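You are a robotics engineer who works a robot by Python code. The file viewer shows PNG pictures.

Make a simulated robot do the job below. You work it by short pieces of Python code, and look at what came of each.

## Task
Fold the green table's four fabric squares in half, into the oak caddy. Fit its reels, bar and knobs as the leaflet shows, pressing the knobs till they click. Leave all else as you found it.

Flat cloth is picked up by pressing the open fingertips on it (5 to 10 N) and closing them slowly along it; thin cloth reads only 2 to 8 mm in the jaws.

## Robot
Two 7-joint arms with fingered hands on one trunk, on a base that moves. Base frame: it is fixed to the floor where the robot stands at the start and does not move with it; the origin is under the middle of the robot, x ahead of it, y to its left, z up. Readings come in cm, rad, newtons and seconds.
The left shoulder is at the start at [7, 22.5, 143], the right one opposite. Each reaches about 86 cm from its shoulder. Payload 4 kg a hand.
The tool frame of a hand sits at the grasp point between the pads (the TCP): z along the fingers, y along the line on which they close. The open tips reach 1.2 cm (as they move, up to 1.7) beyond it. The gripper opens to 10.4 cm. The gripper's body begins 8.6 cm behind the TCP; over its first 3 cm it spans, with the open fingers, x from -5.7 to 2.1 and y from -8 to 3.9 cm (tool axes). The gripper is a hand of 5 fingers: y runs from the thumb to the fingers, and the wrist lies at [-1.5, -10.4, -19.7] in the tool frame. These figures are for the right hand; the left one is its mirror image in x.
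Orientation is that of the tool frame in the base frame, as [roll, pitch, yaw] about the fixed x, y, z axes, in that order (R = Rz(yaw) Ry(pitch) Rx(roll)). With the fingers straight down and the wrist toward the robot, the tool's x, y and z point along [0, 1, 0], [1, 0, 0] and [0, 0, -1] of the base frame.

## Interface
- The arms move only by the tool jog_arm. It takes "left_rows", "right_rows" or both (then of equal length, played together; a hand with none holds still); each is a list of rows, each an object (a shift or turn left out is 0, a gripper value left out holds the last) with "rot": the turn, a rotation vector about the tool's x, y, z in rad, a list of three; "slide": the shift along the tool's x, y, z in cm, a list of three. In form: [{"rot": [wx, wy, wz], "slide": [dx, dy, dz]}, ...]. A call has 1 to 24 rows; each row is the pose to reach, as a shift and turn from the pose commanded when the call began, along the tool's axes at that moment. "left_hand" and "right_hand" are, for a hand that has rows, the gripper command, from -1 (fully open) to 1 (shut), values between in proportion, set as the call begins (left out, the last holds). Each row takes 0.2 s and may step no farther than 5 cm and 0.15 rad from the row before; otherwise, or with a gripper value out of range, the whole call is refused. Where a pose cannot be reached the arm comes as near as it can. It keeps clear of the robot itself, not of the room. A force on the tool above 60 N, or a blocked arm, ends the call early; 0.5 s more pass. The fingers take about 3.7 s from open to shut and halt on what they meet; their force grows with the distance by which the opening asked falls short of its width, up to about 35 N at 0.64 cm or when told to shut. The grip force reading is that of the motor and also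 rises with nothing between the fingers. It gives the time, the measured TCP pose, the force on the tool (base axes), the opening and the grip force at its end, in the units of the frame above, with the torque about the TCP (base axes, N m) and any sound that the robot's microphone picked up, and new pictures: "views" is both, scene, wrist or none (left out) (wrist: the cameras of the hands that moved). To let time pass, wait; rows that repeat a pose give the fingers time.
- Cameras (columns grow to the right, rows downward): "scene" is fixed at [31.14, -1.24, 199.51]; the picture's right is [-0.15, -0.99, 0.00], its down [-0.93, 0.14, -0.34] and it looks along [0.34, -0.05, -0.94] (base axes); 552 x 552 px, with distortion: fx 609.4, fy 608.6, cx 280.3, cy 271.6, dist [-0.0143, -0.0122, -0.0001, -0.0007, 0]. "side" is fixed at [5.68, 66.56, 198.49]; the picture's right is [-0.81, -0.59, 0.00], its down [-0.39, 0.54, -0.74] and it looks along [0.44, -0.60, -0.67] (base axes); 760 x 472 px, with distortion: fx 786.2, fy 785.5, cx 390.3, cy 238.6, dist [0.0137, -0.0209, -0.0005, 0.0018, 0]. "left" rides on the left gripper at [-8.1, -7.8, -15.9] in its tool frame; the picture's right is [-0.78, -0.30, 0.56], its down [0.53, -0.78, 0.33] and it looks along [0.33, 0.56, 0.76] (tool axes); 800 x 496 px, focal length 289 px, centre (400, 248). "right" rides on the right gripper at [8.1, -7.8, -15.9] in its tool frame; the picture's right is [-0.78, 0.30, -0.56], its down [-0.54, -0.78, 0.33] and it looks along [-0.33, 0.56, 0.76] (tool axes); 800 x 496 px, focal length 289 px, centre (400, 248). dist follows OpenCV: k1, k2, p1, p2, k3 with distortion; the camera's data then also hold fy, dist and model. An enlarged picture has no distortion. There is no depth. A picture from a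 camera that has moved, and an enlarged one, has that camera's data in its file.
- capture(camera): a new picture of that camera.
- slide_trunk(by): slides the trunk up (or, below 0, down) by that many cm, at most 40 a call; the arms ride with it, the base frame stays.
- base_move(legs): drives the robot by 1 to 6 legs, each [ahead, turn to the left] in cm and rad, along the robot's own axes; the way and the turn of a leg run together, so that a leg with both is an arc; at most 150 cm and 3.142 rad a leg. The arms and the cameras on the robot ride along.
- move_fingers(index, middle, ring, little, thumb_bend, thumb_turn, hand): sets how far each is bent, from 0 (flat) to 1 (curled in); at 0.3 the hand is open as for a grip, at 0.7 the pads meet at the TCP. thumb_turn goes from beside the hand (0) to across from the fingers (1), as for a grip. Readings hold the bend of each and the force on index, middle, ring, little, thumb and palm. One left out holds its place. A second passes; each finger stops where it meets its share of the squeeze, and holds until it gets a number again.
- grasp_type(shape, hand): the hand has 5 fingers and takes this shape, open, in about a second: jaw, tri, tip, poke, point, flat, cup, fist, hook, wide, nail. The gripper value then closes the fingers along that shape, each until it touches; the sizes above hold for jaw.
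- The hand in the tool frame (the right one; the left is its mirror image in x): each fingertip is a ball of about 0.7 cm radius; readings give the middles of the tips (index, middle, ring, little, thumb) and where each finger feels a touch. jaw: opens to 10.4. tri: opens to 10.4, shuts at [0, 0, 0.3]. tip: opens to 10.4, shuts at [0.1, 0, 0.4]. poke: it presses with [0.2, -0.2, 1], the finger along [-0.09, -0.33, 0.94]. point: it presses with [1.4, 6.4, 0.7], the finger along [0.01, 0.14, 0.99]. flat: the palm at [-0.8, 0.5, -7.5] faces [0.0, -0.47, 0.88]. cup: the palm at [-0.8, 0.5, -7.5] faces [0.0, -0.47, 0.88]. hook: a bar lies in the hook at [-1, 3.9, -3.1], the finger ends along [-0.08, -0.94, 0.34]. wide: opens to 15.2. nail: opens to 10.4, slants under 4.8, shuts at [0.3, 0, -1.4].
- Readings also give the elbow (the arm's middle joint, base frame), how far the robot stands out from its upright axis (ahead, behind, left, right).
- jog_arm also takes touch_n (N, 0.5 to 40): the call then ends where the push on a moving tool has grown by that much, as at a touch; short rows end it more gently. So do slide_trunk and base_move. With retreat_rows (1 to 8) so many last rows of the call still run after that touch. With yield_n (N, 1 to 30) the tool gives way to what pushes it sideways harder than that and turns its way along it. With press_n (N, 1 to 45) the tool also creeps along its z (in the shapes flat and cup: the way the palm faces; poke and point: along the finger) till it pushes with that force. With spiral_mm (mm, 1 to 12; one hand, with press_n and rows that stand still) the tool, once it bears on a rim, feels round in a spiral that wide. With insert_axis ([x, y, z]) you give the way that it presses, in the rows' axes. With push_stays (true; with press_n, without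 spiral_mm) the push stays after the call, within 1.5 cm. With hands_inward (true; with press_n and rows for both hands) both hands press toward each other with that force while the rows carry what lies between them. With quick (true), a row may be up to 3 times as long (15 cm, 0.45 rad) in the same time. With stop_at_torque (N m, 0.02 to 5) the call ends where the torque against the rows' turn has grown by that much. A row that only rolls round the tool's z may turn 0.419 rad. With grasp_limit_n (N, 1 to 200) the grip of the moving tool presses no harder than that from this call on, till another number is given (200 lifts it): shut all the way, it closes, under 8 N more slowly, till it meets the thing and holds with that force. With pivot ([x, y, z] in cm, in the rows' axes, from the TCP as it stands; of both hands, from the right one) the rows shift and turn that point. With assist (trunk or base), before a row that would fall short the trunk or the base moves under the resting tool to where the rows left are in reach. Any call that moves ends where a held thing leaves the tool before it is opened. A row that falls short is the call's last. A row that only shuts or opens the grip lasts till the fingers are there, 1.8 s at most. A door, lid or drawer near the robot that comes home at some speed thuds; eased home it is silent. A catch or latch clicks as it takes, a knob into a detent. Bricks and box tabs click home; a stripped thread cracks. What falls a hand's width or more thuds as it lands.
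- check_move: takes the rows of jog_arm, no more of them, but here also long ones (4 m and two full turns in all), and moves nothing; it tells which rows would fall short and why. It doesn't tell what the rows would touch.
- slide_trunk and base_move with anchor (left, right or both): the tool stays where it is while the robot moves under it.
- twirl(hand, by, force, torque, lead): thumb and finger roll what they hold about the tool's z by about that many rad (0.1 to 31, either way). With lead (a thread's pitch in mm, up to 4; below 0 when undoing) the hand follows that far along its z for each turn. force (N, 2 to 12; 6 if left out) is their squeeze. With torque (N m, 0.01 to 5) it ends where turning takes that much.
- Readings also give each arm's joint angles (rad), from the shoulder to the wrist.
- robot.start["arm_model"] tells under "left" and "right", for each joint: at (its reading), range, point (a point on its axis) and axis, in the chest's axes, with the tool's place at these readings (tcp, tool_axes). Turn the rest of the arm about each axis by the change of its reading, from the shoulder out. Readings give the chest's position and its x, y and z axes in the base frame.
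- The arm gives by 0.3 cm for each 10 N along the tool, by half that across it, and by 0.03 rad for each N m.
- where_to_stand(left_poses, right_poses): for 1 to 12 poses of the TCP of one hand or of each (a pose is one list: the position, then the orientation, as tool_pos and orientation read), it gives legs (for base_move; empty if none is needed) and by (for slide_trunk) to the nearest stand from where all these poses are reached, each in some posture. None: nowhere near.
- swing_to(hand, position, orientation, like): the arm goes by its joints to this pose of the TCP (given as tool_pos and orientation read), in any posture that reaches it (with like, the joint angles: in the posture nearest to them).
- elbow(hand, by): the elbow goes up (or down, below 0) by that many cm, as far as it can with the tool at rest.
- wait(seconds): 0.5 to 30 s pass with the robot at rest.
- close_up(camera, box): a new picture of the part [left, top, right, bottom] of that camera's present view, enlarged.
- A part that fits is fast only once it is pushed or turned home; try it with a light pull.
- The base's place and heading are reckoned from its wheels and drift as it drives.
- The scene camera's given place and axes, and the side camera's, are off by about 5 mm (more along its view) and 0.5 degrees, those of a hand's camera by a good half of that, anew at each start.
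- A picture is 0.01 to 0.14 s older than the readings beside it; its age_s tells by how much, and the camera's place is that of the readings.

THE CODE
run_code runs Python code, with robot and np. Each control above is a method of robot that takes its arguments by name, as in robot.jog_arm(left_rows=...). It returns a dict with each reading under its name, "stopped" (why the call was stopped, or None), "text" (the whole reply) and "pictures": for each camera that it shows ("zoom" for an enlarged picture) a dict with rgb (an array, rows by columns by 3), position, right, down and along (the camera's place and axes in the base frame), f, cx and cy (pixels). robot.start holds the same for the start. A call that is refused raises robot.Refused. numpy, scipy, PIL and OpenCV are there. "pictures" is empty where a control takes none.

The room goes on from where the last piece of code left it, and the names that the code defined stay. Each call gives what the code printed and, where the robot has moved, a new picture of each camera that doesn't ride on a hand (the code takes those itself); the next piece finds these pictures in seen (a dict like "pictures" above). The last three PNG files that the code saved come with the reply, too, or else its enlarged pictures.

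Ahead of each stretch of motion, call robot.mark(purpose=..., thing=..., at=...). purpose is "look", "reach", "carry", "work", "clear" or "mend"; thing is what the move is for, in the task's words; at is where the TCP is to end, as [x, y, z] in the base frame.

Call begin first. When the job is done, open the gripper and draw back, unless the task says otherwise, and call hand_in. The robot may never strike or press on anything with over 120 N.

Request:
begin()

```text
The code runs in /workdir/runs/start0.
time_s: 0.0
left_tool_pos: [30.34, -4.09, 94.77]
left_orientation: [3.14, 0.0, 1.571]
left_wrist_force: [0.0, 0.0, 0.0]
left_ft_torque: [0.0, 0.0, 0.0]
left_gripper_width: 10.36
left_grasp_force: 0.1
left_shape: jaw
left_bend: [0.3, 0.3, 0.3, 0.3, 0.3, 0.97]
left_finger forces: [0.0, 0.1, 0.0, 0.0, 0.0, 0.1]
left_fingertips: [[-0.61, 5.75, 0.29], [1.06, 5.87, 0.4], [2.69, 6.03, 0.03], [4.33, 5.7, -1.94], [0.05, -5.9, 0.18]]
left_joint angles: [0.173, 0.211, -1.325, 1.916, -0.41, -1.59, 1.299]
left_elbow: [13.1, 27.5, 110.9]
right_tool_pos: [33.27, -34.8, 99.43]
right_orientation: [-3.14, 0.0, 1.571]
right_wrist_force: [0.0, 0.0, 0.0]
right_ft_torque: [0.0, 0.0, 0.0]
right_gripper_width: 10.36
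right_grasp_force: 0.0
right_shape: jaw
right_bend: [0.3, 0.3, 0.3, 0.3, 0.3, 0.97]
right_finger forces: [0.0, 0.0, 0.1, 0.1, 0.1, 0.0]
right_fingertips: [[0.64, 5.8, 0.32], [-1.07, 5.9, 0.34], [-2.76, 5.86, -0.04], [-4.2, 5.63, -1.85], [-0.02, -5.81, 0.19]]
right_joint angles: [-0.602, 0.442, 0.288, 2.232, 0.483, -1.035, 0.068]
right_elbow: [-8.2, -37.1, 117.5]
trunk travel left (down, up): [-92.5, 1.5]
robot x, y, heading: [-0.2, 0.13, 0.0]
stands out: [41.0, 27.0, 34.0, 44.0]
chest position: [0.01, -0.02, 143.03]
chest axes: [[1.0, 0.0, -0.0001], [0.0, 1.0, 0.0001], [0.0001, -0.0001, 1.0]]
at 0 s; pictures: scene, side
```

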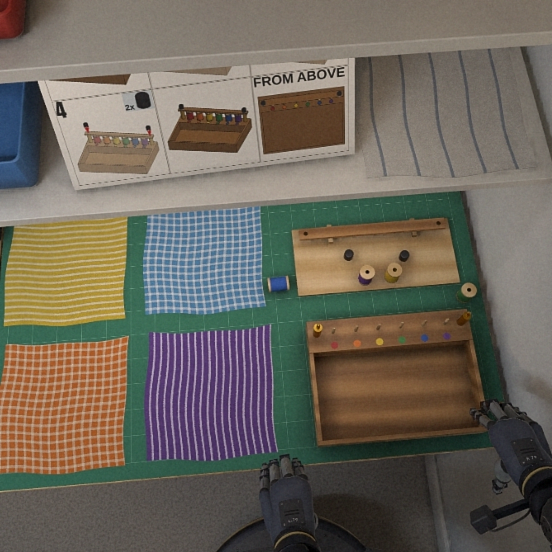

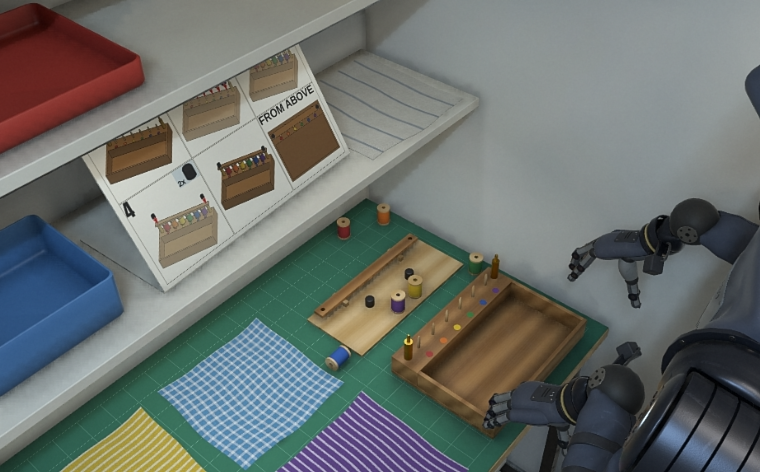

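```python
from PIL import Image
import json
def save(p,name):
    Image.fromarray(np.asarray(p['rgb']).astype(np.uint8)).save(name)
print(robot.start.keys())
print(robot.start['arm_model'])
r=robot.close_up(camera='side',box=[80,40,360,300]); save(r['pictures']['zoom'],'a.png')
print(r['text'])
r=robot.close_up(camera='scene',box=[35,50,365,200]); save(r['pictures']['zoom'],'b.png')
r=robot.close_up(camera='scene',box=[255,200,505,450]); save(r['pictures']['zoom'],'c.png')
print({k:v for k,v in r['pictures']['zoom'].items() if k!='rgb'}, r['pictures']['zoom']['rgb'].shape)
```

```text
dict_keys(['stopped', 'text', 'time_s', 'left_tool_pos', 'left_orientation', 'left_wrist_force', 'left_ft_torque', 'left_gripper_width', 'left_grasp_force', 'left_shape', 'left_bend', 'left_finger forces', 'left_fingertips', 'left_joint angles', 'left_elbow', 'right_tool_pos', 'right_orientation', 'right_wrist_force', 'right_ft_torque', 'right_gripper_width', 'right_grasp_force', 'right_shape', 'right_bend', 'right_finger forces', 'right_fingertips', 'right_joint angles', 'right_elbow', 'trunk travel left (down, up)', 'robot x, y, heading', 'stands out', 'chest position', 'chest axes', 'pictures', 'arm_model'])
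{'left': {'at': [0.17261, 0.21084, -1.32453, 1.91567, -0.40928, -1.59069, 1.2994], 'range': [[-1.15192, 2.96706], [-0.40143, 2.56563], [-2.56563, 2.56563], [0.03491, 2.51327], [-2.86234, 2.86234], [-2.00713, 2.00713], [-3.00197, 3.00197]], 'point': [[6.99, 15.52, 0.01], [6.99, 22.52, 0.0], [8.65, 24.59, -9.53], [13.09, 27.52, -32.1], [15.59, 17.72, -32.26], [19.85, -2.58, -28.53], [23.17, -2.58, -32.92]], 'axis': [[0.0, -1.0, 0.0001], [0.9851, 0.0, 0.1719], [-0.1681, -0.2092, 0.9633], [-0.9466, -0.2384, -0.2169], [-0.202, 0.9633, -0.177], [-0.7685, -0.268, -0.5811], [-0.603, -0.0005, 0.7977]], 'slides': [False, False, False, False, False, False, False], 'tcp': [30.32, -4.07, -48.24], 'tool_axes': [[-0.0002, 1.0, 0.0005], [1.0, 0.0002, 0.0015], [0.0015, 0.0005, -1.0]]}, 'right': {'at': [-0.60161, 0.44087, 0.2885, 2.2314, 0.48311, -1.03568, 0.06807], 'range': [[-1.15192, 2.96706], [-0.40143, 2.56563], [-2.56563, 2.56563], [0.03491, 2.51327], [-2.86234, 2.86234], [-2.00713, 2.00713], [-3.00197, 3.00197]], 'point': [[6.99, -15.48, 0.01], [6.99, -22.48, 0.01], [1.92, -26.71, -7.37], [-8.18, -37.08, -25.48], [1.91, -37.49, -26.13], [22.83, -36.25, -23.84], [26.14, -36.26, -28.24]], 'axis': [[0.0, -1.0, 0.0001], [-0.8245, 0.0001, 0.5659], [-0.5118, -0.4269, -0.7456], [-0.0031, -0.8669, 0.4985], [0.9924, 0.0587, 0.1083], [0.0545, -0.9976, 0.0418], [0.6011, -0.0007, -0.7992]], 'slides': [False, False, False, False, False, False, False], 'tcp': [33.26, -34.77, -43.58], 'tool_axes': [[0.0, 1.0, -0.0009], [1.0, 0.0, -0.0009], [-0.0009, -0.0009, -1.0]]}}
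1.82 times; it has an f, cx and cy of its own
{'position': array([ 31.14,  -1.24, 199.51]), 'right': array([-0.1533, -0.9882,  0.    ]), 'down': array([-0.9285,  0.1441, -0.3422]), 'along': array([ 0.3382, -0.0525, -0.9396]), 'f': 1338.8, 'cx': 55.7, 'cy': 157.8, 'age_s': 0.102} (552, 552, 3)
at 0 s; pictures: a.png, b.png, c.png
```

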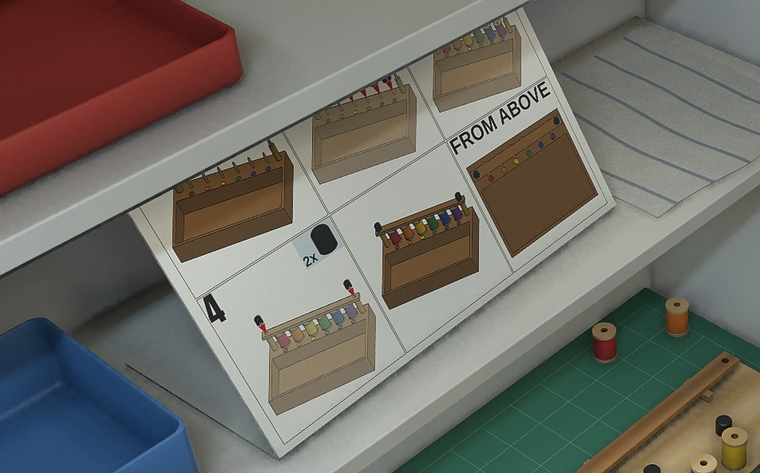

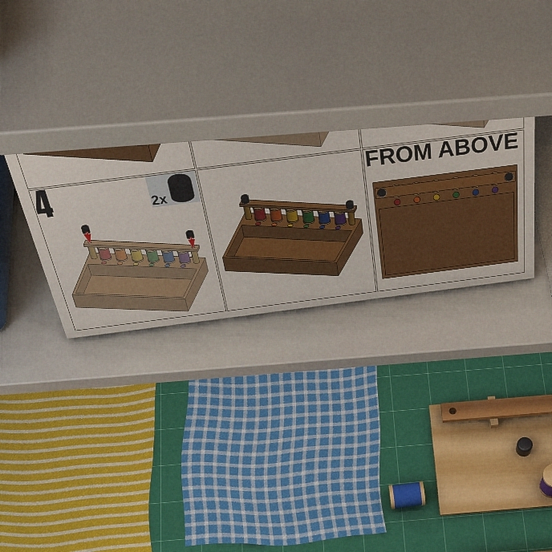

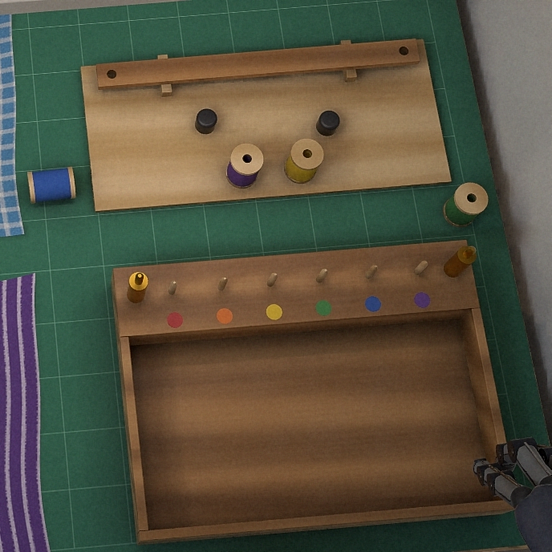

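```python
for c in ['left','right']:
    r=robot.capture(camera=c); save(r['pictures'][c],c+'.png')
    print({k:v for k,v in r['pictures'][c].items() if k!='rgb'})
r=robot.close_up(camera='side',box=[300,180,600,400]); save(r['pictures']['zoom'],'a.png')
```

```text
{'position': array([ 22.49, -12.24, 110.62]), 'right': array([-0.2955, -0.7763, -0.5568]), 'down': array([-0.7767,  0.5345, -0.3332]), 'along': array([ 0.5563,  0.334 , -0.7609]), 'f': 289.3, 'cx': 400.0, 'cy': 248.0, 'age_s': 0.038}
{'position': array([ 25.4 , -26.66, 115.26]), 'right': array([ 0.2972, -0.7751,  0.5576]), 'down': array([-0.7774, -0.5355, -0.3302]), 'along': array([ 0.5545, -0.3353, -0.7617]), 'f': 289.3, 'cx': 400.0, 'cy': 248.0, 'age_s': 0.041}
at 0 s; pictures: left.png, right.png, a.png
```

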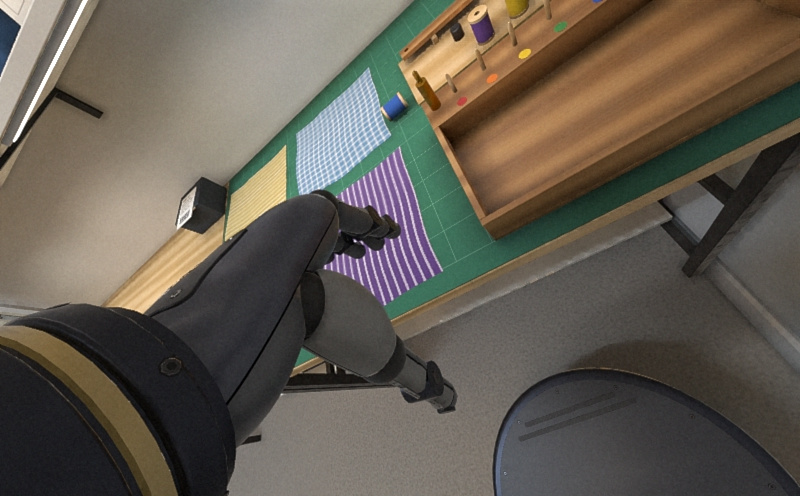

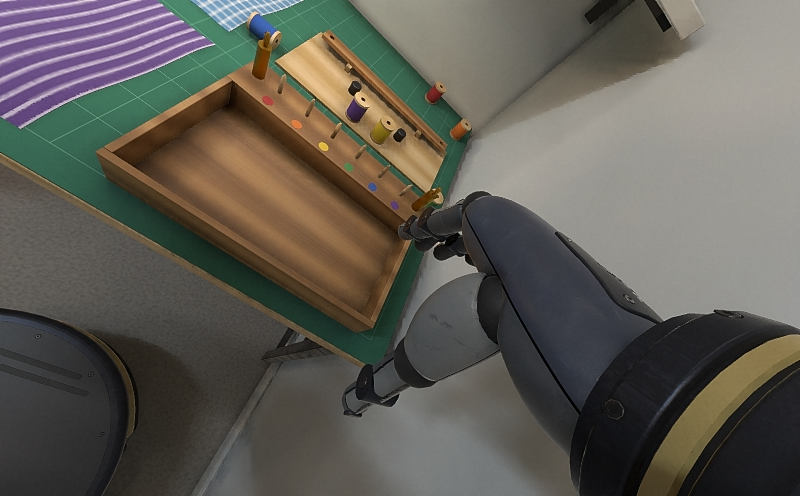

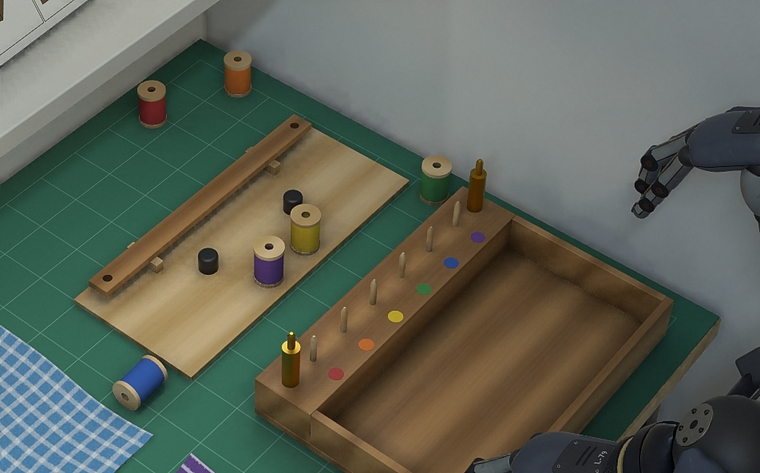

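```python
def zoom(cam,box,name=None):
    r=robot.close_up(camera=cam,box=list(box)); p=r['pictures']['zoom']
    if name: save(p,name)
    return p
zoom('side',[95,75,250,185],'a.png')
zoom('side',[180,40,335,140],'b.png')
zoom('scene',[160,80,350,170],'c.png')
```

```text
at 0 s; pictures: a.png, b.png, c.png
```

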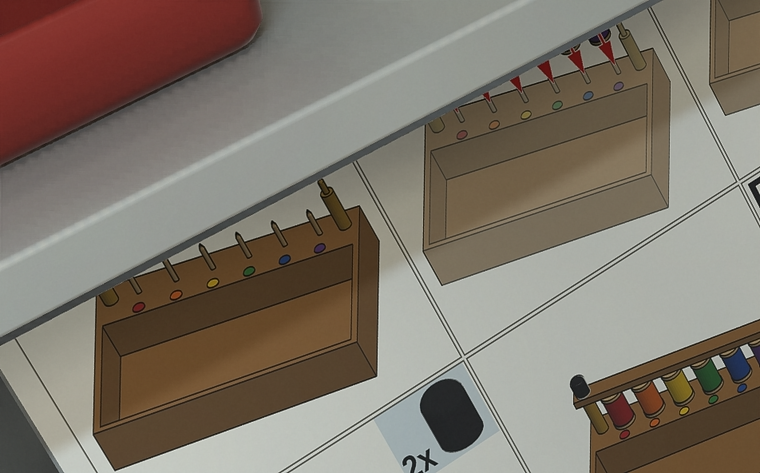

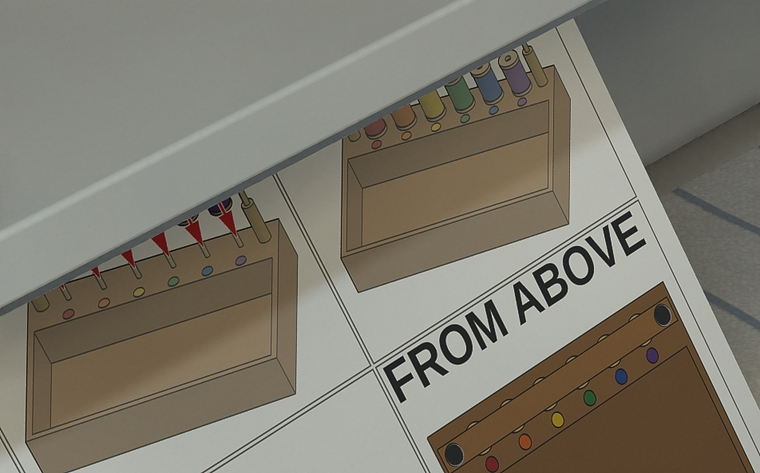

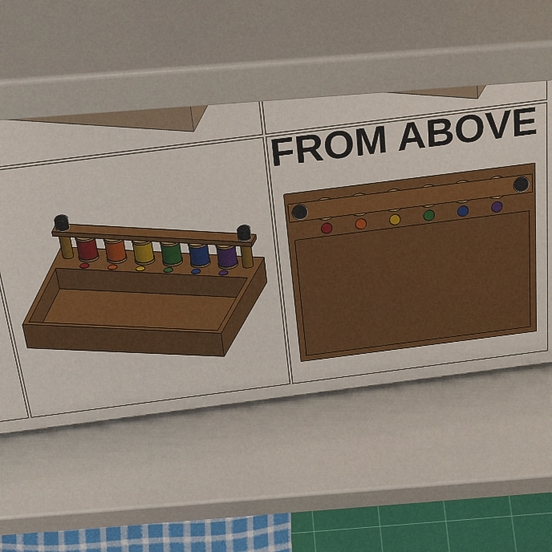

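```python
import cv2
from scipy.spatial.transform import Rotation as Rot
from PIL import ImageDraw
def ray(p,u,v):
    x=(u-p['cx'])/p['f']; y=(v-p['cy'])/p.get('fy',p['f'])
    if 'dist' in p and p['dist'] is not None:
        K=np.array([[p['f'],0,p['cx']],[0,p.get('fy',p['f']),p['cy']],[0,0,1.]])
        x,y=cv2.undistortPoints(np.array([[[u,v]]],float),K,np.array(p['dist'],float))[0,0]
    d=np.array(p['right'])*x+np.array(p['down'])*y+np.array(p['along'])
    return np.array(p['position'],float),d/np.linalg.norm(d)
def onz(p,u,v,z):
    o,d=ray(p,u,v); return o+d*(z-o[2])/d[2]
def proj(p,X):
    X=np.asarray(X,float)-np.array(p['position'])
    a=X@np.array(p['along']); x=X@np.array(p['right'])/a; y=X@np.array(p['down'])/a
    if 'dist' in p and p['dist'] is not None:
        k1,k2,p1,p2,k3=p['dist']; r2=x*x+y*y; s=1+k1*r2+k2*r2*r2+k3*r2**3
        x,y=x*s+2*p1*x*y+p2*(r2+2*x*x), y*s+p1*(r2+2*y*y)+2*p2*x*y
    return np.stack([p['cx']+p['f']*x,p['cy']+p.get('fy',p['f'])*y],-1)
def tri(obs):
    A=np.zeros((3,3));b=np.zeros(3);R=[]
    for p,u,v in obs:
        o,d=ray(p,u,v);M=np.eye(3)-np.outer(d,d);A+=M;b+=M@o;R.append((o,M))
    X=np.linalg.solve(A,b)
    return X,[round(float(np.linalg.norm(M@(X-o))),2) for o,M in R]
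np.set_printoptions(precision=2,suppress=True)
Z={}
Z['sc1']=zoom('scene',[295,290,395,390],'a.png')
Z['sc2']=zoom('scene',[385,275,485,375],'b.png')
Z['sd1']=zoom('side',[380,245,540,385],'c.png')
for k in Z: print(k,{a:b for a,b in Z[k].items() if a!='rgb'})
print({a:b for a,b in robot.start['pictures']['scene'].items() if a!='rgb'})
```

```text
sc1 {'position': array([ 31.14,  -1.24, 199.51]), 'right': array([-0.15, -0.99,  0.  ]), 'down': array([-0.93,  0.14, -0.34]), 'along': array([ 0.34, -0.05, -0.94]), 'f': 3355.3, 'cx': -81.0, 'cy': -101.8, 'age_s': 0.102}
sc2 {'position': array([ 31.14,  -1.24, 199.51]), 'right': array([-0.15, -0.99,  0.  ]), 'down': array([-0.93,  0.14, -0.34]), 'along': array([ 0.34, -0.05, -0.94]), 'f': 3347.1, 'cx': -575.8, 'cy': -18.6, 'age_s': 0.102}
sd1 {'position': array([  5.68,  66.56, 198.49]), 'right': array([-0.81, -0.59,  0.  ]), 'down': array([-0.39,  0.54, -0.74]), 'along': array([ 0.44, -0.6 , -0.67]), 'f': 2651.6, 'cx': 145.3, 'cy': -21.7, 'age_s': 0.076}
{'position': array([ 31.14,  -1.24, 199.51]), 'right': array([-0.15, -0.99,  0.  ]), 'down': array([-0.93,  0.14, -0.34]), 'along': array([ 0.34, -0.05, -0.94]), 'f': 609.4, 'cx': 280.3, 'cy': 271.6, 'fy': 608.6, 'dist': array([-0.01, -0.01, -0.  , -0.  ,  0.  ]), 'model': 'radial', 'age_s': 0.102}
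at 0 s; pictures: a.png, b.png, c.png
```

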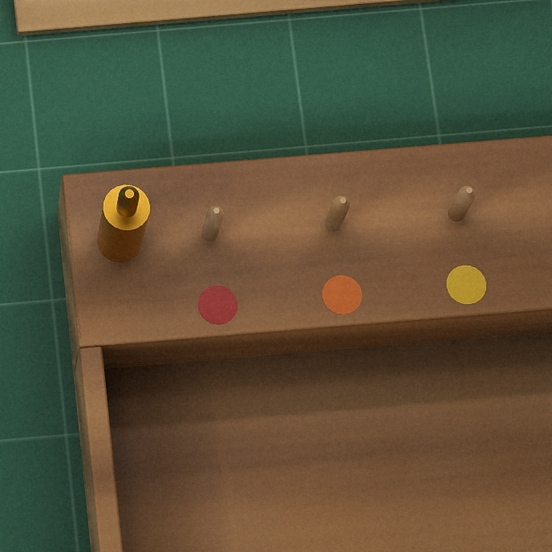

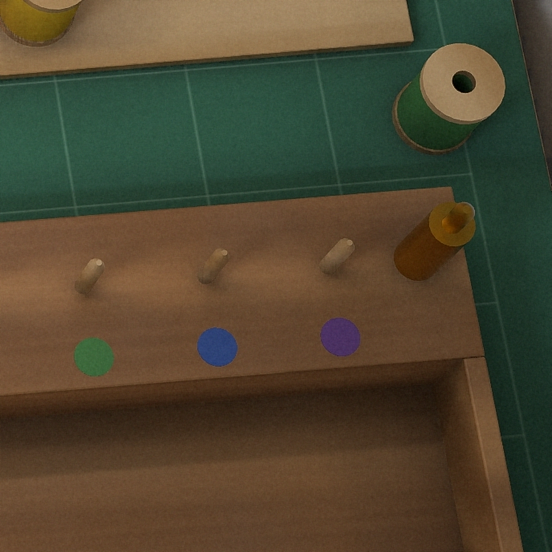

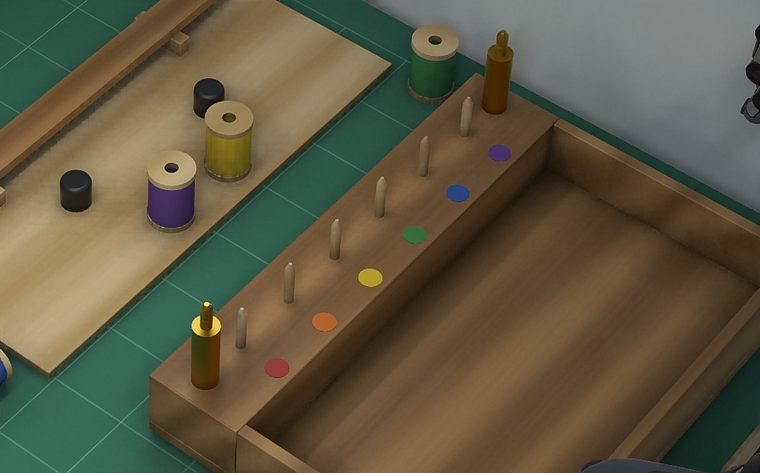

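```python
np.set_printoptions(precision=3,suppress=True)
Z['r1']=zoom('right',[235,5,475,225],'a.png')
Z['l1']=zoom('left',[370,0,630,160],'b.png')
Z['sd2']=zoom('side',[300,190,480,345],'c.png')
```

```text
at 0 s; pictures: a.png, b.png, c.png
```

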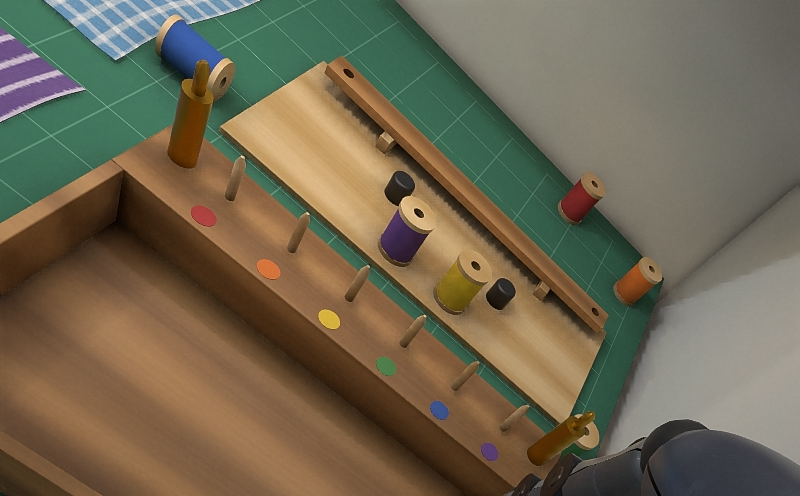

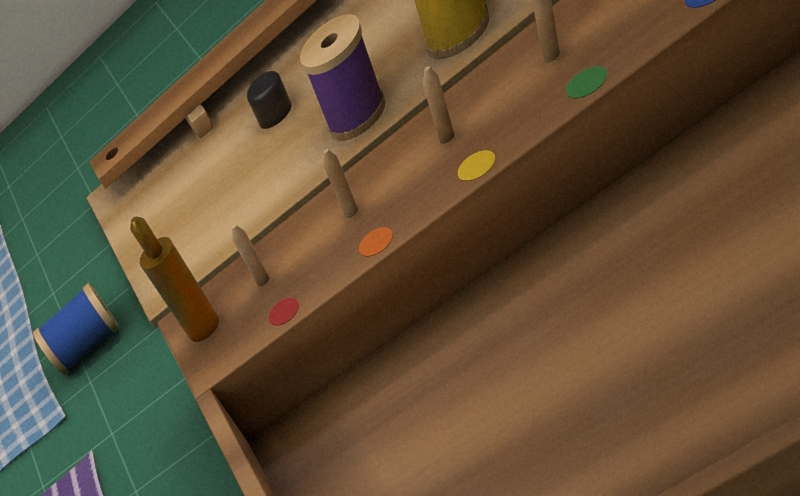

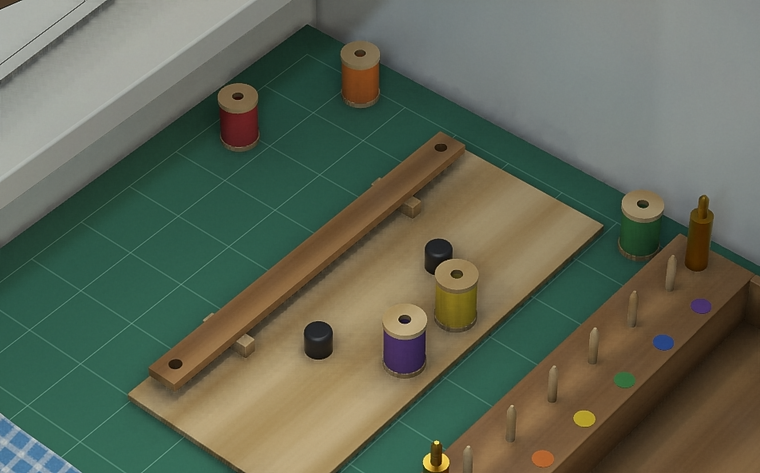

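```python
Z['sc3']=zoom('scene',[260,205,385,330],'a.png')
Z['sc4']=zoom('scene',[360,205,485,330],'b.png')
P={}
P['dred']=[('sc1',218,305),('sd1',277,368),('r1',203.5,216),('l1',284,311.5)]
P['dor']=[('sc1',342,294.5),('sd1',324.5,322),('r1',268.5,269),('l1',375.5,241)]
P['dye']=[('sc1',466,284.5),('sd1',370.5,277.5),('r1',329,319),('l1',476.5,165)]
P['dgr']=[('sc2',94.5,356.5),('sd1',414.5,235),('r1',385.5,366),('l1',587,82)]
P['dbl']=[('sc2',217.5,346.5),('sd1',457.5,193),('r1',439,410)]
P['dpu']=[('sc2',340.5,336.5),('sd1',499.5,153),('r1',489.5,451.5)]
P['p1']=[('sc1',216,209.5),('sd1',242,309),('r1',242,157),('l1',236,227)]
P['p2']=[('sc1',342.5,199.5),('sd1',290,263.5),('r1',308,213),('l1',327.5,150)]
P['p3']=[('sc1',469,189.5),('sd1',336.5,220),('r1',368,266),('l1',428,67.5)]
P['p4']=[('sc2',99,262.5),('sd1',381.5,178),('r1',424.5,315.5)]
P['p5']=[('sc2',224.5,252.5),('sd1',425.5,137),('r1',477.5,362)]
P['p6']=[('sc2',350,242),('sd1',468,97.5),('r1',527,406)]
P['postL']=[('sc1',129.5,193.5),('sd1',207,304),('r1',203,61.5),('l1',135,218)]
P['postR']=[('sc2',468,210),('sd1',503,31.5),('r1',593,414)]
P['purple']=[('sd2',404.5,319.5),('r1',418.5,213),('l1',329,40)]
P['yellow']=[('sd2',456.5,274),('r1',475,265)]
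P['green']=[('sd2',642.5,204),('sc2',464,81.5)]
P['red']=[('sd2',237.5,96),('r1',593.5,184.5)]
P['orange']=[('sd2',360,53.5),('r1',652,269)]
P['holeL']=[('sd2',175,364),('r1',348.5,73),('l1',112,154)]
P['holeR']=[('sd2',440.5,147.5),('r1',595.5,311.5)]
P['bdNL']=[('sc1',18,33),('sd1',51,373),('r1',220.5,127),('l1',151,320)]
P['bdNR']=[('sc2',412,41),('sd1',391,64)]
for k,v in P.items():
    print(k,*tri([(Z[a],u,w) for a,u,w in v]))
```

```text
dred [ 56.319 -15.8    83.119] [0.05, 0.38, 0.19, 0.52]
dor [ 55.986 -20.149  83.199] [0.09, 0.39, 0.17, 0.46]
dye [ 55.649 -24.501  83.237] [0.14, 0.38, 0.17, 0.4]
dgr [ 55.343 -28.86   83.224] [0.23, 0.39, 0.2, 0.34]
dbl [ 55.121 -33.222  82.996] [0.34, 0.2, 0.22]
dpu [ 54.814 -37.617  83.   ] [0.36, 0.22, 0.25]
p1 [ 58.943 -15.994  86.109] [0.05, 0.34, 0.25, 0.52]
p2 [ 58.617 -20.359  86.201] [0.07, 0.36, 0.21, 0.47]
p3 [ 58.282 -24.701  86.232] [0.14, 0.36, 0.21, 0.41]
p4 [ 58.037 -29.     86.044] [0.31, 0.19, 0.19]
p5 [ 57.72  -33.385  86.066] [0.34, 0.19, 0.22]
p6 [ 57.431 -37.792  86.027] [0.39, 0.19, 0.27]
postL [ 59.147 -12.814  89.326] [0.04, 0.33, 0.29, 0.58]
postR [ 57.2   -41.015  89.21 ] [0.4, 0.2, 0.28]
purple [ 70.157 -24.985  82.944] [0.3, 0.21, 0.5]
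yellow [ 69.789 -30.26   82.886] [0.02, 0.02]
green [ 64.027 -45.547  80.952] [0.09, 0.09]
red [ 93.928 -36.477  82.171] [0.15, 0.15]
orange [ 89.467 -45.808  82.326] [0.05, 0.05]
holeL [ 81.478 -14.372  80.612] [0.28, 0.34, 0.59]
holeR [ 79.434 -42.199  80.729] [0.01, 0.01]
bdNL [ 68.709 -10.882  78.622] [0.02, 0.33, 0.28, 0.6]
bdNR [ 66.949 -45.335  77.341] [0.1, 0.1]
at 0 s; pictures: a.png, b.png
```

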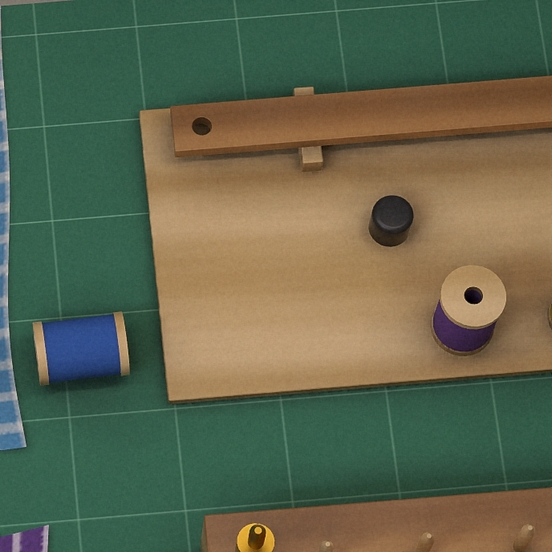

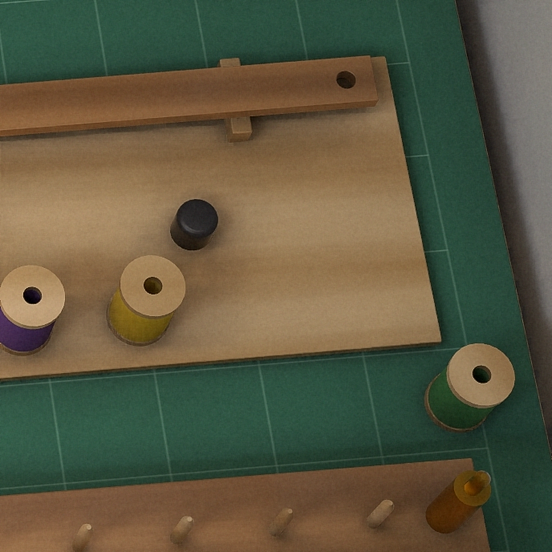

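```python
Z['sc5']=zoom('scene',[340,20,552,232],'a.png')
Z['sd3']=zoom('side',[290,0,560,220],'b.png')
Z['sc6']=zoom('scene',[0,195,290,485],'c.png')
```

```text
at 0 s; pictures: a.png, b.png, c.png
```

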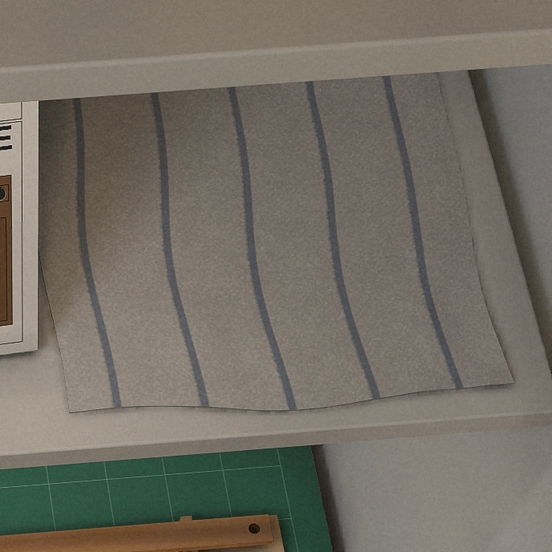

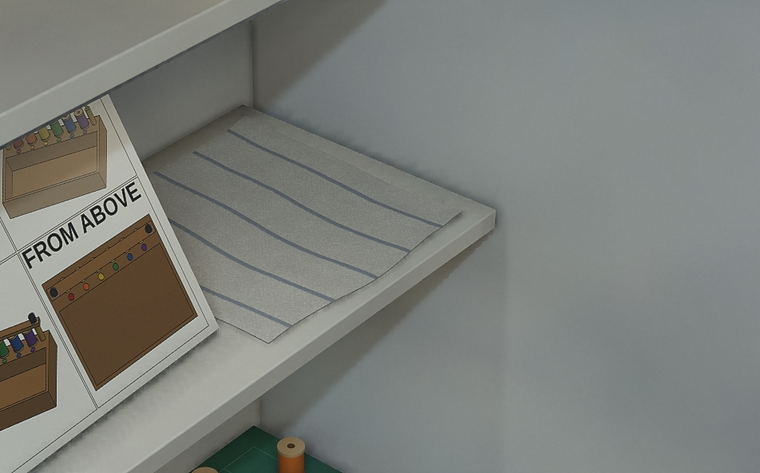

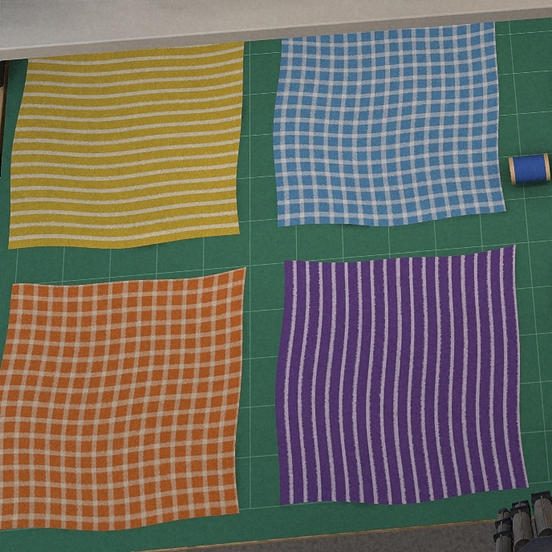

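```python
Z['r2']=zoom('right',[400,0,800,250],'a.png')
Z['l2']=zoom('left',[0,0,460,320],'b.png')
Z['sd4']=zoom('side',[40,290,480,472],'c.png')
```

```text
at 0 s; pictures: a.png, b.png, c.png
```

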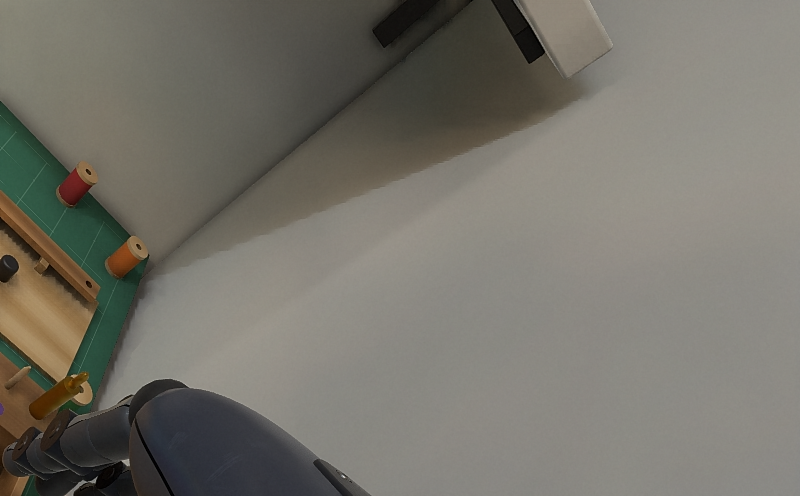

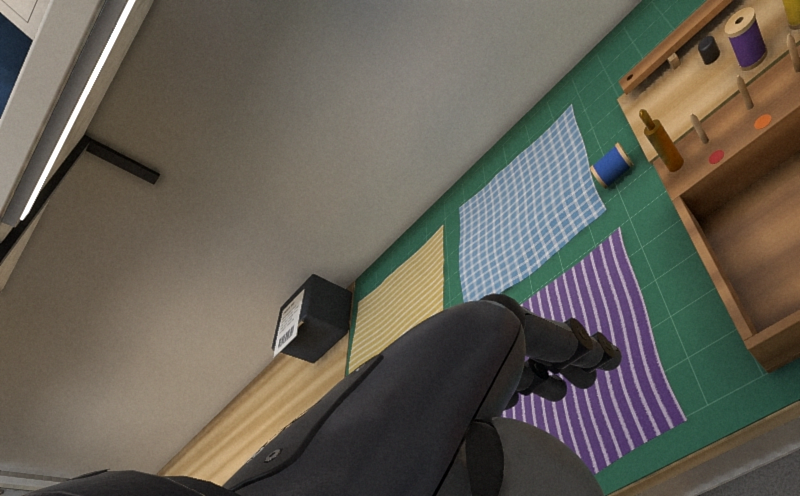

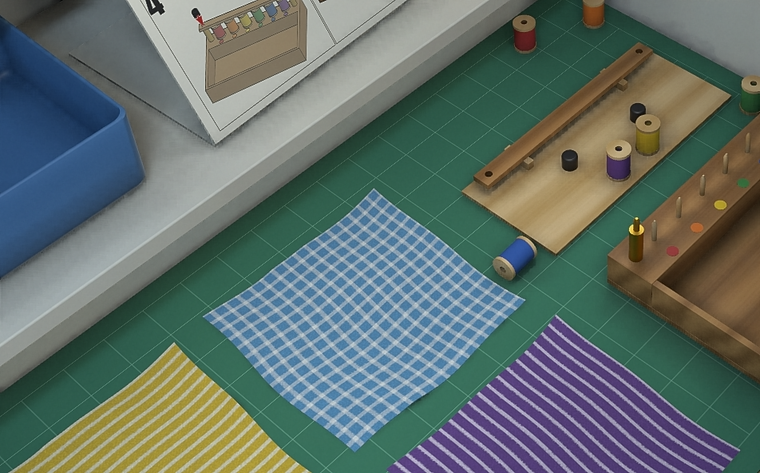

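```python
from scipy.optimize import least_squares
CAM={}
for k in Z: CAM[k]={'sc':'scene','sd':'side'}.get(k[:2], 'right' if k[0]=='r' else 'left')
P['purple']+=[('sc3',473,295.5)]
P['yellow']+=[('sc4',152.5,285.5)]
P['holeL']+=[('sc3',201.5,126)]
P['holeR']+=[('sc4',345.5,79.5)]
P['knobL']=[('sc3',392,214),('sd2',318,331),('r1',404,180),('l1',264,84)]
P['knobR']=[('sc4',197,216.5),('sd2',438.5,248.5),('r1',505,287)]
P['bdFL']=[('sc3',139.5,111),('sd2',129,394)]
P['blueNR']=[('sc6',506,211.5),('sd4',525,299.5),('l2',606,209),('r1',115,59)]
P['blueNL']=[('sc6',278,225),('sd4',356,451)]
P['blueFR']=[('sd4',374,189),('l2',572,104)]
P['blueFL']=[('sd4',204,316),('l2',459,208)]
P['yelFR']=[('sd4',174,343),('l2',443,225)]
P['purFR']=[('sc6',515.5,244.5),('sd4',556,316),('l2',620,228),('r1',85,89)]
P['purNR']=[('sc6',528,487),('sd4',741,450),('l2',687,420)]
P['towNR']=[('sc5',514,382),('sd3',463,212)]
P['towNL']=[('sc5',70,412),('sd3',269,343)]
P['shelfRt']=[('sd3',495,209),('r2',613,46)]
P['shelfRb']=[('sd3',495,226),('r2',567,78)]
P['tabFR']=[('sd2',308,25),('r2',149,258)]
P['cadFL']=[('sc1',63,176),('sd1',150,376),('l1',158,320)]
P['cadFR']=[('sc2',452,187),('sd1',478,73)]
def corr(p,x):
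    q=dict(p); B=np.array([p['right'],p['down'],p['along']]).T
    q['position']=np.array(p['position'])+B@x[:3]
    B2=B@Rot.from_rotvec(x[3:6]).as_matrix()
    q['right'],q['down'],q['along']=B2.T
    return q
cams=['scene','side','left','right']
SIG={'scene':[.4,.4,.8,.007,.007,.007],'side':[.4,.4,.8,.007,.007,.007],'left':[.2,.2,.35,.004,.004,.004],'right':[.2,.2,.35,.004,.004,.004]}
C={c:np.zeros(6) for c in cams}
X={}
def bundle(extra=None,verbose=True):
    global C,X
    keys=[k for k in P if len(P[k])>=2]
    x0=np.concatenate([C[c] for c in cams]+[tri([(corr(Z[a],C[CAM[a]]),u,w) for a,u,w in P[k]])[0] for k in keys])
    def f(x):
        Cc={c:x[6*i:6*i+6] for i,c in enumerate(cams)}
        Q={a:corr(Z[a],Cc[CAM[a]]) for a in Z}
        XX={k:x[24+3*i:27+3*i] for i,k in enumerate(keys)}
        res=[Cc[c]/np.array(SIG[c]) for c in cams]
        for k in keys:
            for a,u,w in P[k]:
                res.append((proj(Q[a],XX[k])-[u,w])/1.0)
        if extra: res.append(np.array(extra(XX,Q)))
        return np.concatenate(res)
    s=least_squares(f,x0,loss='soft_l1',f_scale=2.)
    C={c:s.x[6*i:6*i+6] for i,c in enumerate(cams)}
    X={k:s.x[24+3*i:27+3*i] for i,k in enumerate(keys)}
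    if verbose:
        for c in cams: print(c,C[c][:3],np.degrees(C[c][3:]))
        for k in keys: print(k,X[k],[ (a,round(float(np.linalg.norm(proj(Zc(a),X[k])-[u,w])),1)) for a,u,w in P[k]])
def Zc(a): return corr(Z[a],C[CAM[a]])
def ex(XX,Q):
    r=[]
    for grp in (['dred','dor','dye','dgr','dbl','dpu'],['p1','p2','p3','p4','p5','p6'],['postL','postR'],['holeL','holeR'],['blueNR','blueNL','blueFR','blueFL','yelFR','purFR','purNR']):
        z=np.array([XX[k][2] for k in grp]); r+=list((z-z.mean())/(0.03 if len(grp)<7 else 0.1))
    return r
bundle(ex)
```

```text
scene [0.218 0.129 0.941] [ 0.267 -0.117 -0.279]
side [-0.267 -0.216  0.143] [ 0.072 -0.063 -0.203]
left [-0.205  0.291  0.114] [-0.178  0.142 -0.234]
right [0.253 0.075 0.28 ] [-0.017  0.192  0.215]
dred [ 56.989 -15.943  82.662] [('sc1', 0.5), ('sd1', 0.1), ('r1', 0.1), ('l1', 0.6)]
dor [ 56.716 -20.347  82.669] [('sc1', 0.3), ('sd1', 0.3), ('r1', 0.2), ('l1', 0.7)]
dye [ 56.418 -24.757  82.666] [('sc1', 0.1), ('sd1', 0.4), ('r1', 0.2), ('l1', 0.3)]
dgr [ 56.126 -29.177  82.654] [('sc2', 0.7), ('sd1', 0.2), ('r1', 0.1), ('l1', 0.6)]
dbl [ 55.838 -33.597  82.662] [('sc2', 0.1), ('sd1', 0.3), ('r1', 0.1)]
dpu [ 55.541 -38.008  82.662] [('sc2', 0.2), ('sd1', 0.0), ('r1', 0.4)]
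p1 [ 59.622 -16.116  85.717] [('sc1', 0.7), ('sd1', 0.2), ('r1', 0.5), ('l1', 1.3)]
p2 [ 59.348 -20.537  85.734] [('sc1', 0.6), ('sd1', 0.1), ('r1', 0.7), ('l1', 0.5)]
p3 [ 59.051 -24.941  85.734] [('sc1', 0.4), ('sd1', 0.2), ('r1', 0.3), ('l1', 0.3)]
p4 [ 58.743 -29.346  85.732] [('sc2', 0.4), ('sd1', 0.6), ('r1', 0.3)]
p5 [ 58.444 -33.759  85.732] [('sc2', 0.4), ('sd1', 0.5), ('r1', 0.2)]
p6 [ 58.156 -38.179  85.727] [('sc2', 0.1), ('sd1', 0.4), ('r1', 0.5)]
postL [ 59.8   -12.904  88.98 ] [('sc1', 0.2), ('sd1', 0.2), ('r1', 1.3), ('l1', 0.8)]
postR [ 57.894 -41.378  88.971] [('sc2', 0.2), ('sd1', 0.8), ('r1', 0.6)]
purple [ 71.064 -25.271  82.432] [('sd2', 0.1), ('r1', 0.4), ('l1', 0.4), ('sc3', 0.1)]
yellow [ 70.706 -30.878  82.459] [('sd2', 0.0), ('r1', 0.2), ('sc4', 0.1)]
green [ 64.436 -45.097  81.789] [('sd2', 0.1), ('sc2', 0.1)]
red [ 95.113 -37.216  81.735] [('sd2', 0.5), ('r1', 0.7)]
orange [ 90.7   -46.685  81.804] [('sd2', 0.3), ('r1', 0.5)]
holeL [ 82.304 -14.504  80.185] [('sd2', 0.3), ('r1', 0.2), ('l1', 0.8), ('sc3', 0.6)]
holeR [ 80.54  -42.997  80.186] [('sd2', 0.2), ('r1', 0.7), ('sc4', 0.2)]
bdNL [ 69.386 -10.96   78.204] [('sc1', 0.8), ('sd1', 0.5), ('r1', 0.9), ('l1', 0.4)]
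bdNR [ 67.343 -44.898  78.179] [('sc2', 0.3), ('sd1', 0.5)]
knobL [ 76.527 -22.81   80.002] [('sc3', 0.7), ('sd2', 0.4), ('r1', 0.2), ('l1', 1.1)]
knobR [ 74.678 -34.364  79.898] [('sc4', 0.6), ('sd2', 0.7), ('r1', 0.8)]
bdFL [ 84.353 -11.876  78.246] [('sc3', 0.4), ('sd2', 0.6)]
blueNR [68.34  -3.925 77.849] [('sc6', 1.0), ('sd4', 0.6), ('l2', 0.6), ('r1', 0.3)]
blueNL [70.35  20.8   77.746] [('sc6', 0.8), ('sd4', 0.8)]
blueFR [93.377 -6.195 77.748] [('sd4', 0.2), ('l2', 0.3)]
blueFL [95.323 18.621 77.787] [('sd4', 0.4), ('l2', 0.5)]
yelFR [95.197 22.918 77.766] [('sd4', 0.2), ('l2', 0.3)]
purFR [64.409 -4.407 77.698] [('sc6', 0.8), ('sd4', 1.0), ('l2', 1.1), ('r1', 0.5)]
purNR [39.206 -2.141 77.761] [('sc6', 0.6), ('sd4', 0.5), ('l2', 0.1)]
towNR [ 71.724 -47.031 117.939] [('sc5', 0.6), ('sd3', 0.9)]
towNL [ 73.625 -20.943 117.99 ] [('sc5', 0.2), ('sd3', 0.2)]
shelfRt [ 69.682 -49.337 117.829] [('sd3', 0.1), ('r2', 0.1)]
shelfRb [ 69.618 -49.377 115.974] [('sd3', 0.9), ('r2', 0.5)]
tabFR [ 99.575 -51.561  77.153] [('sd2', 0.0), ('r2', 0.1)]
cadFL [ 62.442 -11.319  82.689] [('sc1', 0.3), ('sd1', 1.5), ('l1', 1.3)]
cadFR [ 60.342 -43.356  82.578] [('sc2', 0.6), ('sd1', 1.2)]
at 0 s; pictures: none, as the robot has not moved
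```

```python
def addz(name,cam,box,f=None):
    Z[name]=zoom(cam,box,f); CAM[name]=cam
addz('sc7','scene',[295,290,505,500],'a.png')
addz('r3','right',[80,50,450,380],'b.png')
addz('sd5','side',[470,240,640,420],'c.png')
zt=77.7
for n,pts in {'yel':[(8,248),(239,234),(244,42),(29,59)],'or':[(12,284),(246,267),(239,514),(0,529)],'pur':[(285,260),(515.5,244.5),(528,487),(280,504)],'edge':[(220,551),(490,521)],'matL':[(8,60),(1,170)]}.items():
    print(n,[onz(Zc('sc6'),u,v,zt).round(1).tolist() for u,v in pts])
```

```text
yel [[72.2, 49.9, 77.7], [70.1, 25.1, 77.7], [93.0, 23.1, 77.7], [94.6, 47.7, 77.7]]
or [[68.1, 49.4, 77.7], [66.3, 24.5, 77.7], [41.0, 26.8, 77.7], [43.1, 50.5, 77.7]]
pur [[66.4, 20.3, 77.7], [64.4, -4.5, 77.7], [39.3, -2.1, 77.7], [41.3, 22.7, 77.7]]
edge [[37.8, 28.9, 77.7], [36.6, 2.1, 77.7]]
matL [[94.8, 50.1, 77.7], [81.4, 50.7, 77.7]]
at 0 s; pictures: a.png, b.png, c.png
```

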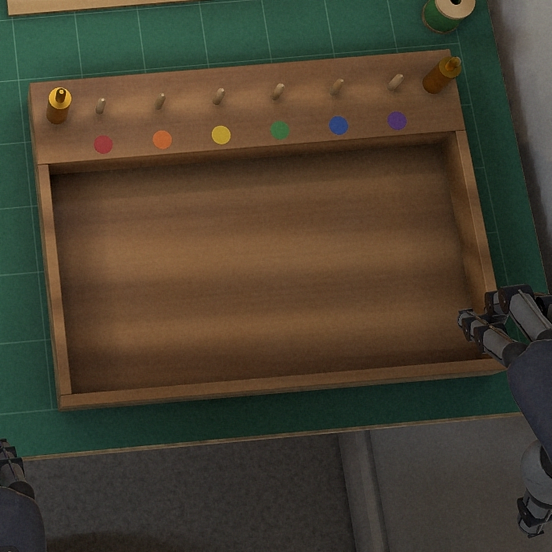

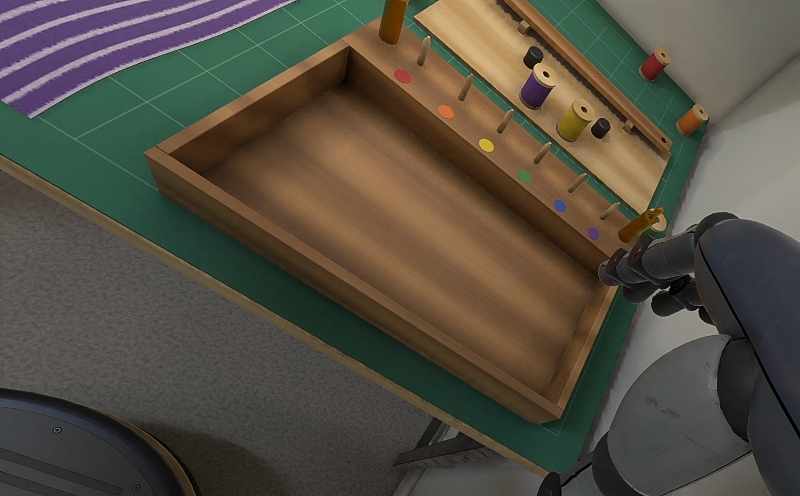

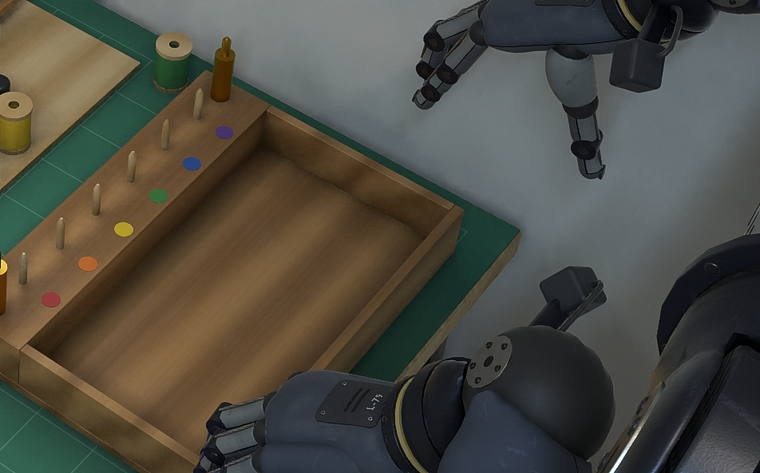

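```python
def T(obs): return tri([(Zc(a),u,v) for a,u,v in obs])
print('cadNL',T([('sc7',60,408),('r3',145,152)]))
print('cadNR',T([('sd5',462,210),('r3',560,417)]))
print('cadNLb',onz(Zc('r3'),161,192,77.65), onz(Zc('sd5'),457,246,77.65))
for n,uv in {'inFL':(49,165),'inFR':(455,131),'inNL':(71,394),'inNR':(497,360),'oNL':(60,408)}.items(): print(n,onz(Zc('sc7'),*uv,82.65))
print('floor FL',T([('sc7',54,176),('r3',347,81)]))
print('tabNR',onz(Zc('sd5'),520,230,77.65), onz(Zc('sc7'),0,458,77.65),onz(Zc('sc7'),520,412,77.65),onz(Zc('sc7'),487,0,77.65),onz(Zc('sc7'),545,285,77.65))
# sizes
def sz(a,px,Xp):
    p=Zc(a); return px*((Xp-p['position'])@p['along'])/p['f']
print('reel dia',sz('sc2',83,X['green']),'hole',sz('sc2',24,X['green']))
print('knob dia',sz('sc3',43,X['knobL']),'bar hole',sz('sc3',20,X['holeL']),'bar w',sz('sc3',47,X['holeL']))
print('post dia',sz('sc1',46,X['postL']),'pin',sz('sc1',21,X['postL']),'peg',sz('sc1',18,X['p1']))
print('blue', onz(Zc('sc3'),34,353,79.2),onz(Zc('sc3'),128,343,79.2))
addz('sc8','scene',[250,258,305,313],'a.png')
addz('sd6','side',[312,335,372,380],'b.png')
addz('sd7','side',[385,325,445,370],'c.png')
```

```text
cadNL (array([38.95 , -9.641, 82.501]), [0.1, 0.1])
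cadNR (array([ 37.01 , -41.968,  82.196]), [0.0, 0.0])
cadNLb [39.079 -9.61  77.65 ] [ 36.875 -42.543  77.65 ]
inFL [ 56.074 -11.714  82.65 ]
inFR [ 54.128 -42.1    82.65 ]
inNL [ 39.678 -10.51   82.65 ]
inNR [ 37.499 -40.814  82.65 ]
oNL [38.856 -9.582 82.65 ]
floor FL (array([ 55.859, -12.171,  79.133]), [0.11, 0.11])
tabNR [ 33.643 -46.966  77.65 ] [36.38  -5.034 77.65 ] [ 33.914 -43.199  77.65 ] [ 65.191 -49.124  77.65 ] [ 42.571 -47.53   77.65 ]
reel dia 3.0535585019624976 hole 0.8829566752662643
knob dia 2.0465784838094123 bar hole 0.9622049940418084 bar w 2.2611817359982496
post dia 1.5513583095838952 pin 0.7082287935056912 peg 0.6240268423852301
blue [72.403 -4.967 79.2  ] [72.24  -9.413 79.2  ]
at 0 s; pictures: a.png, b.png, c.png
```

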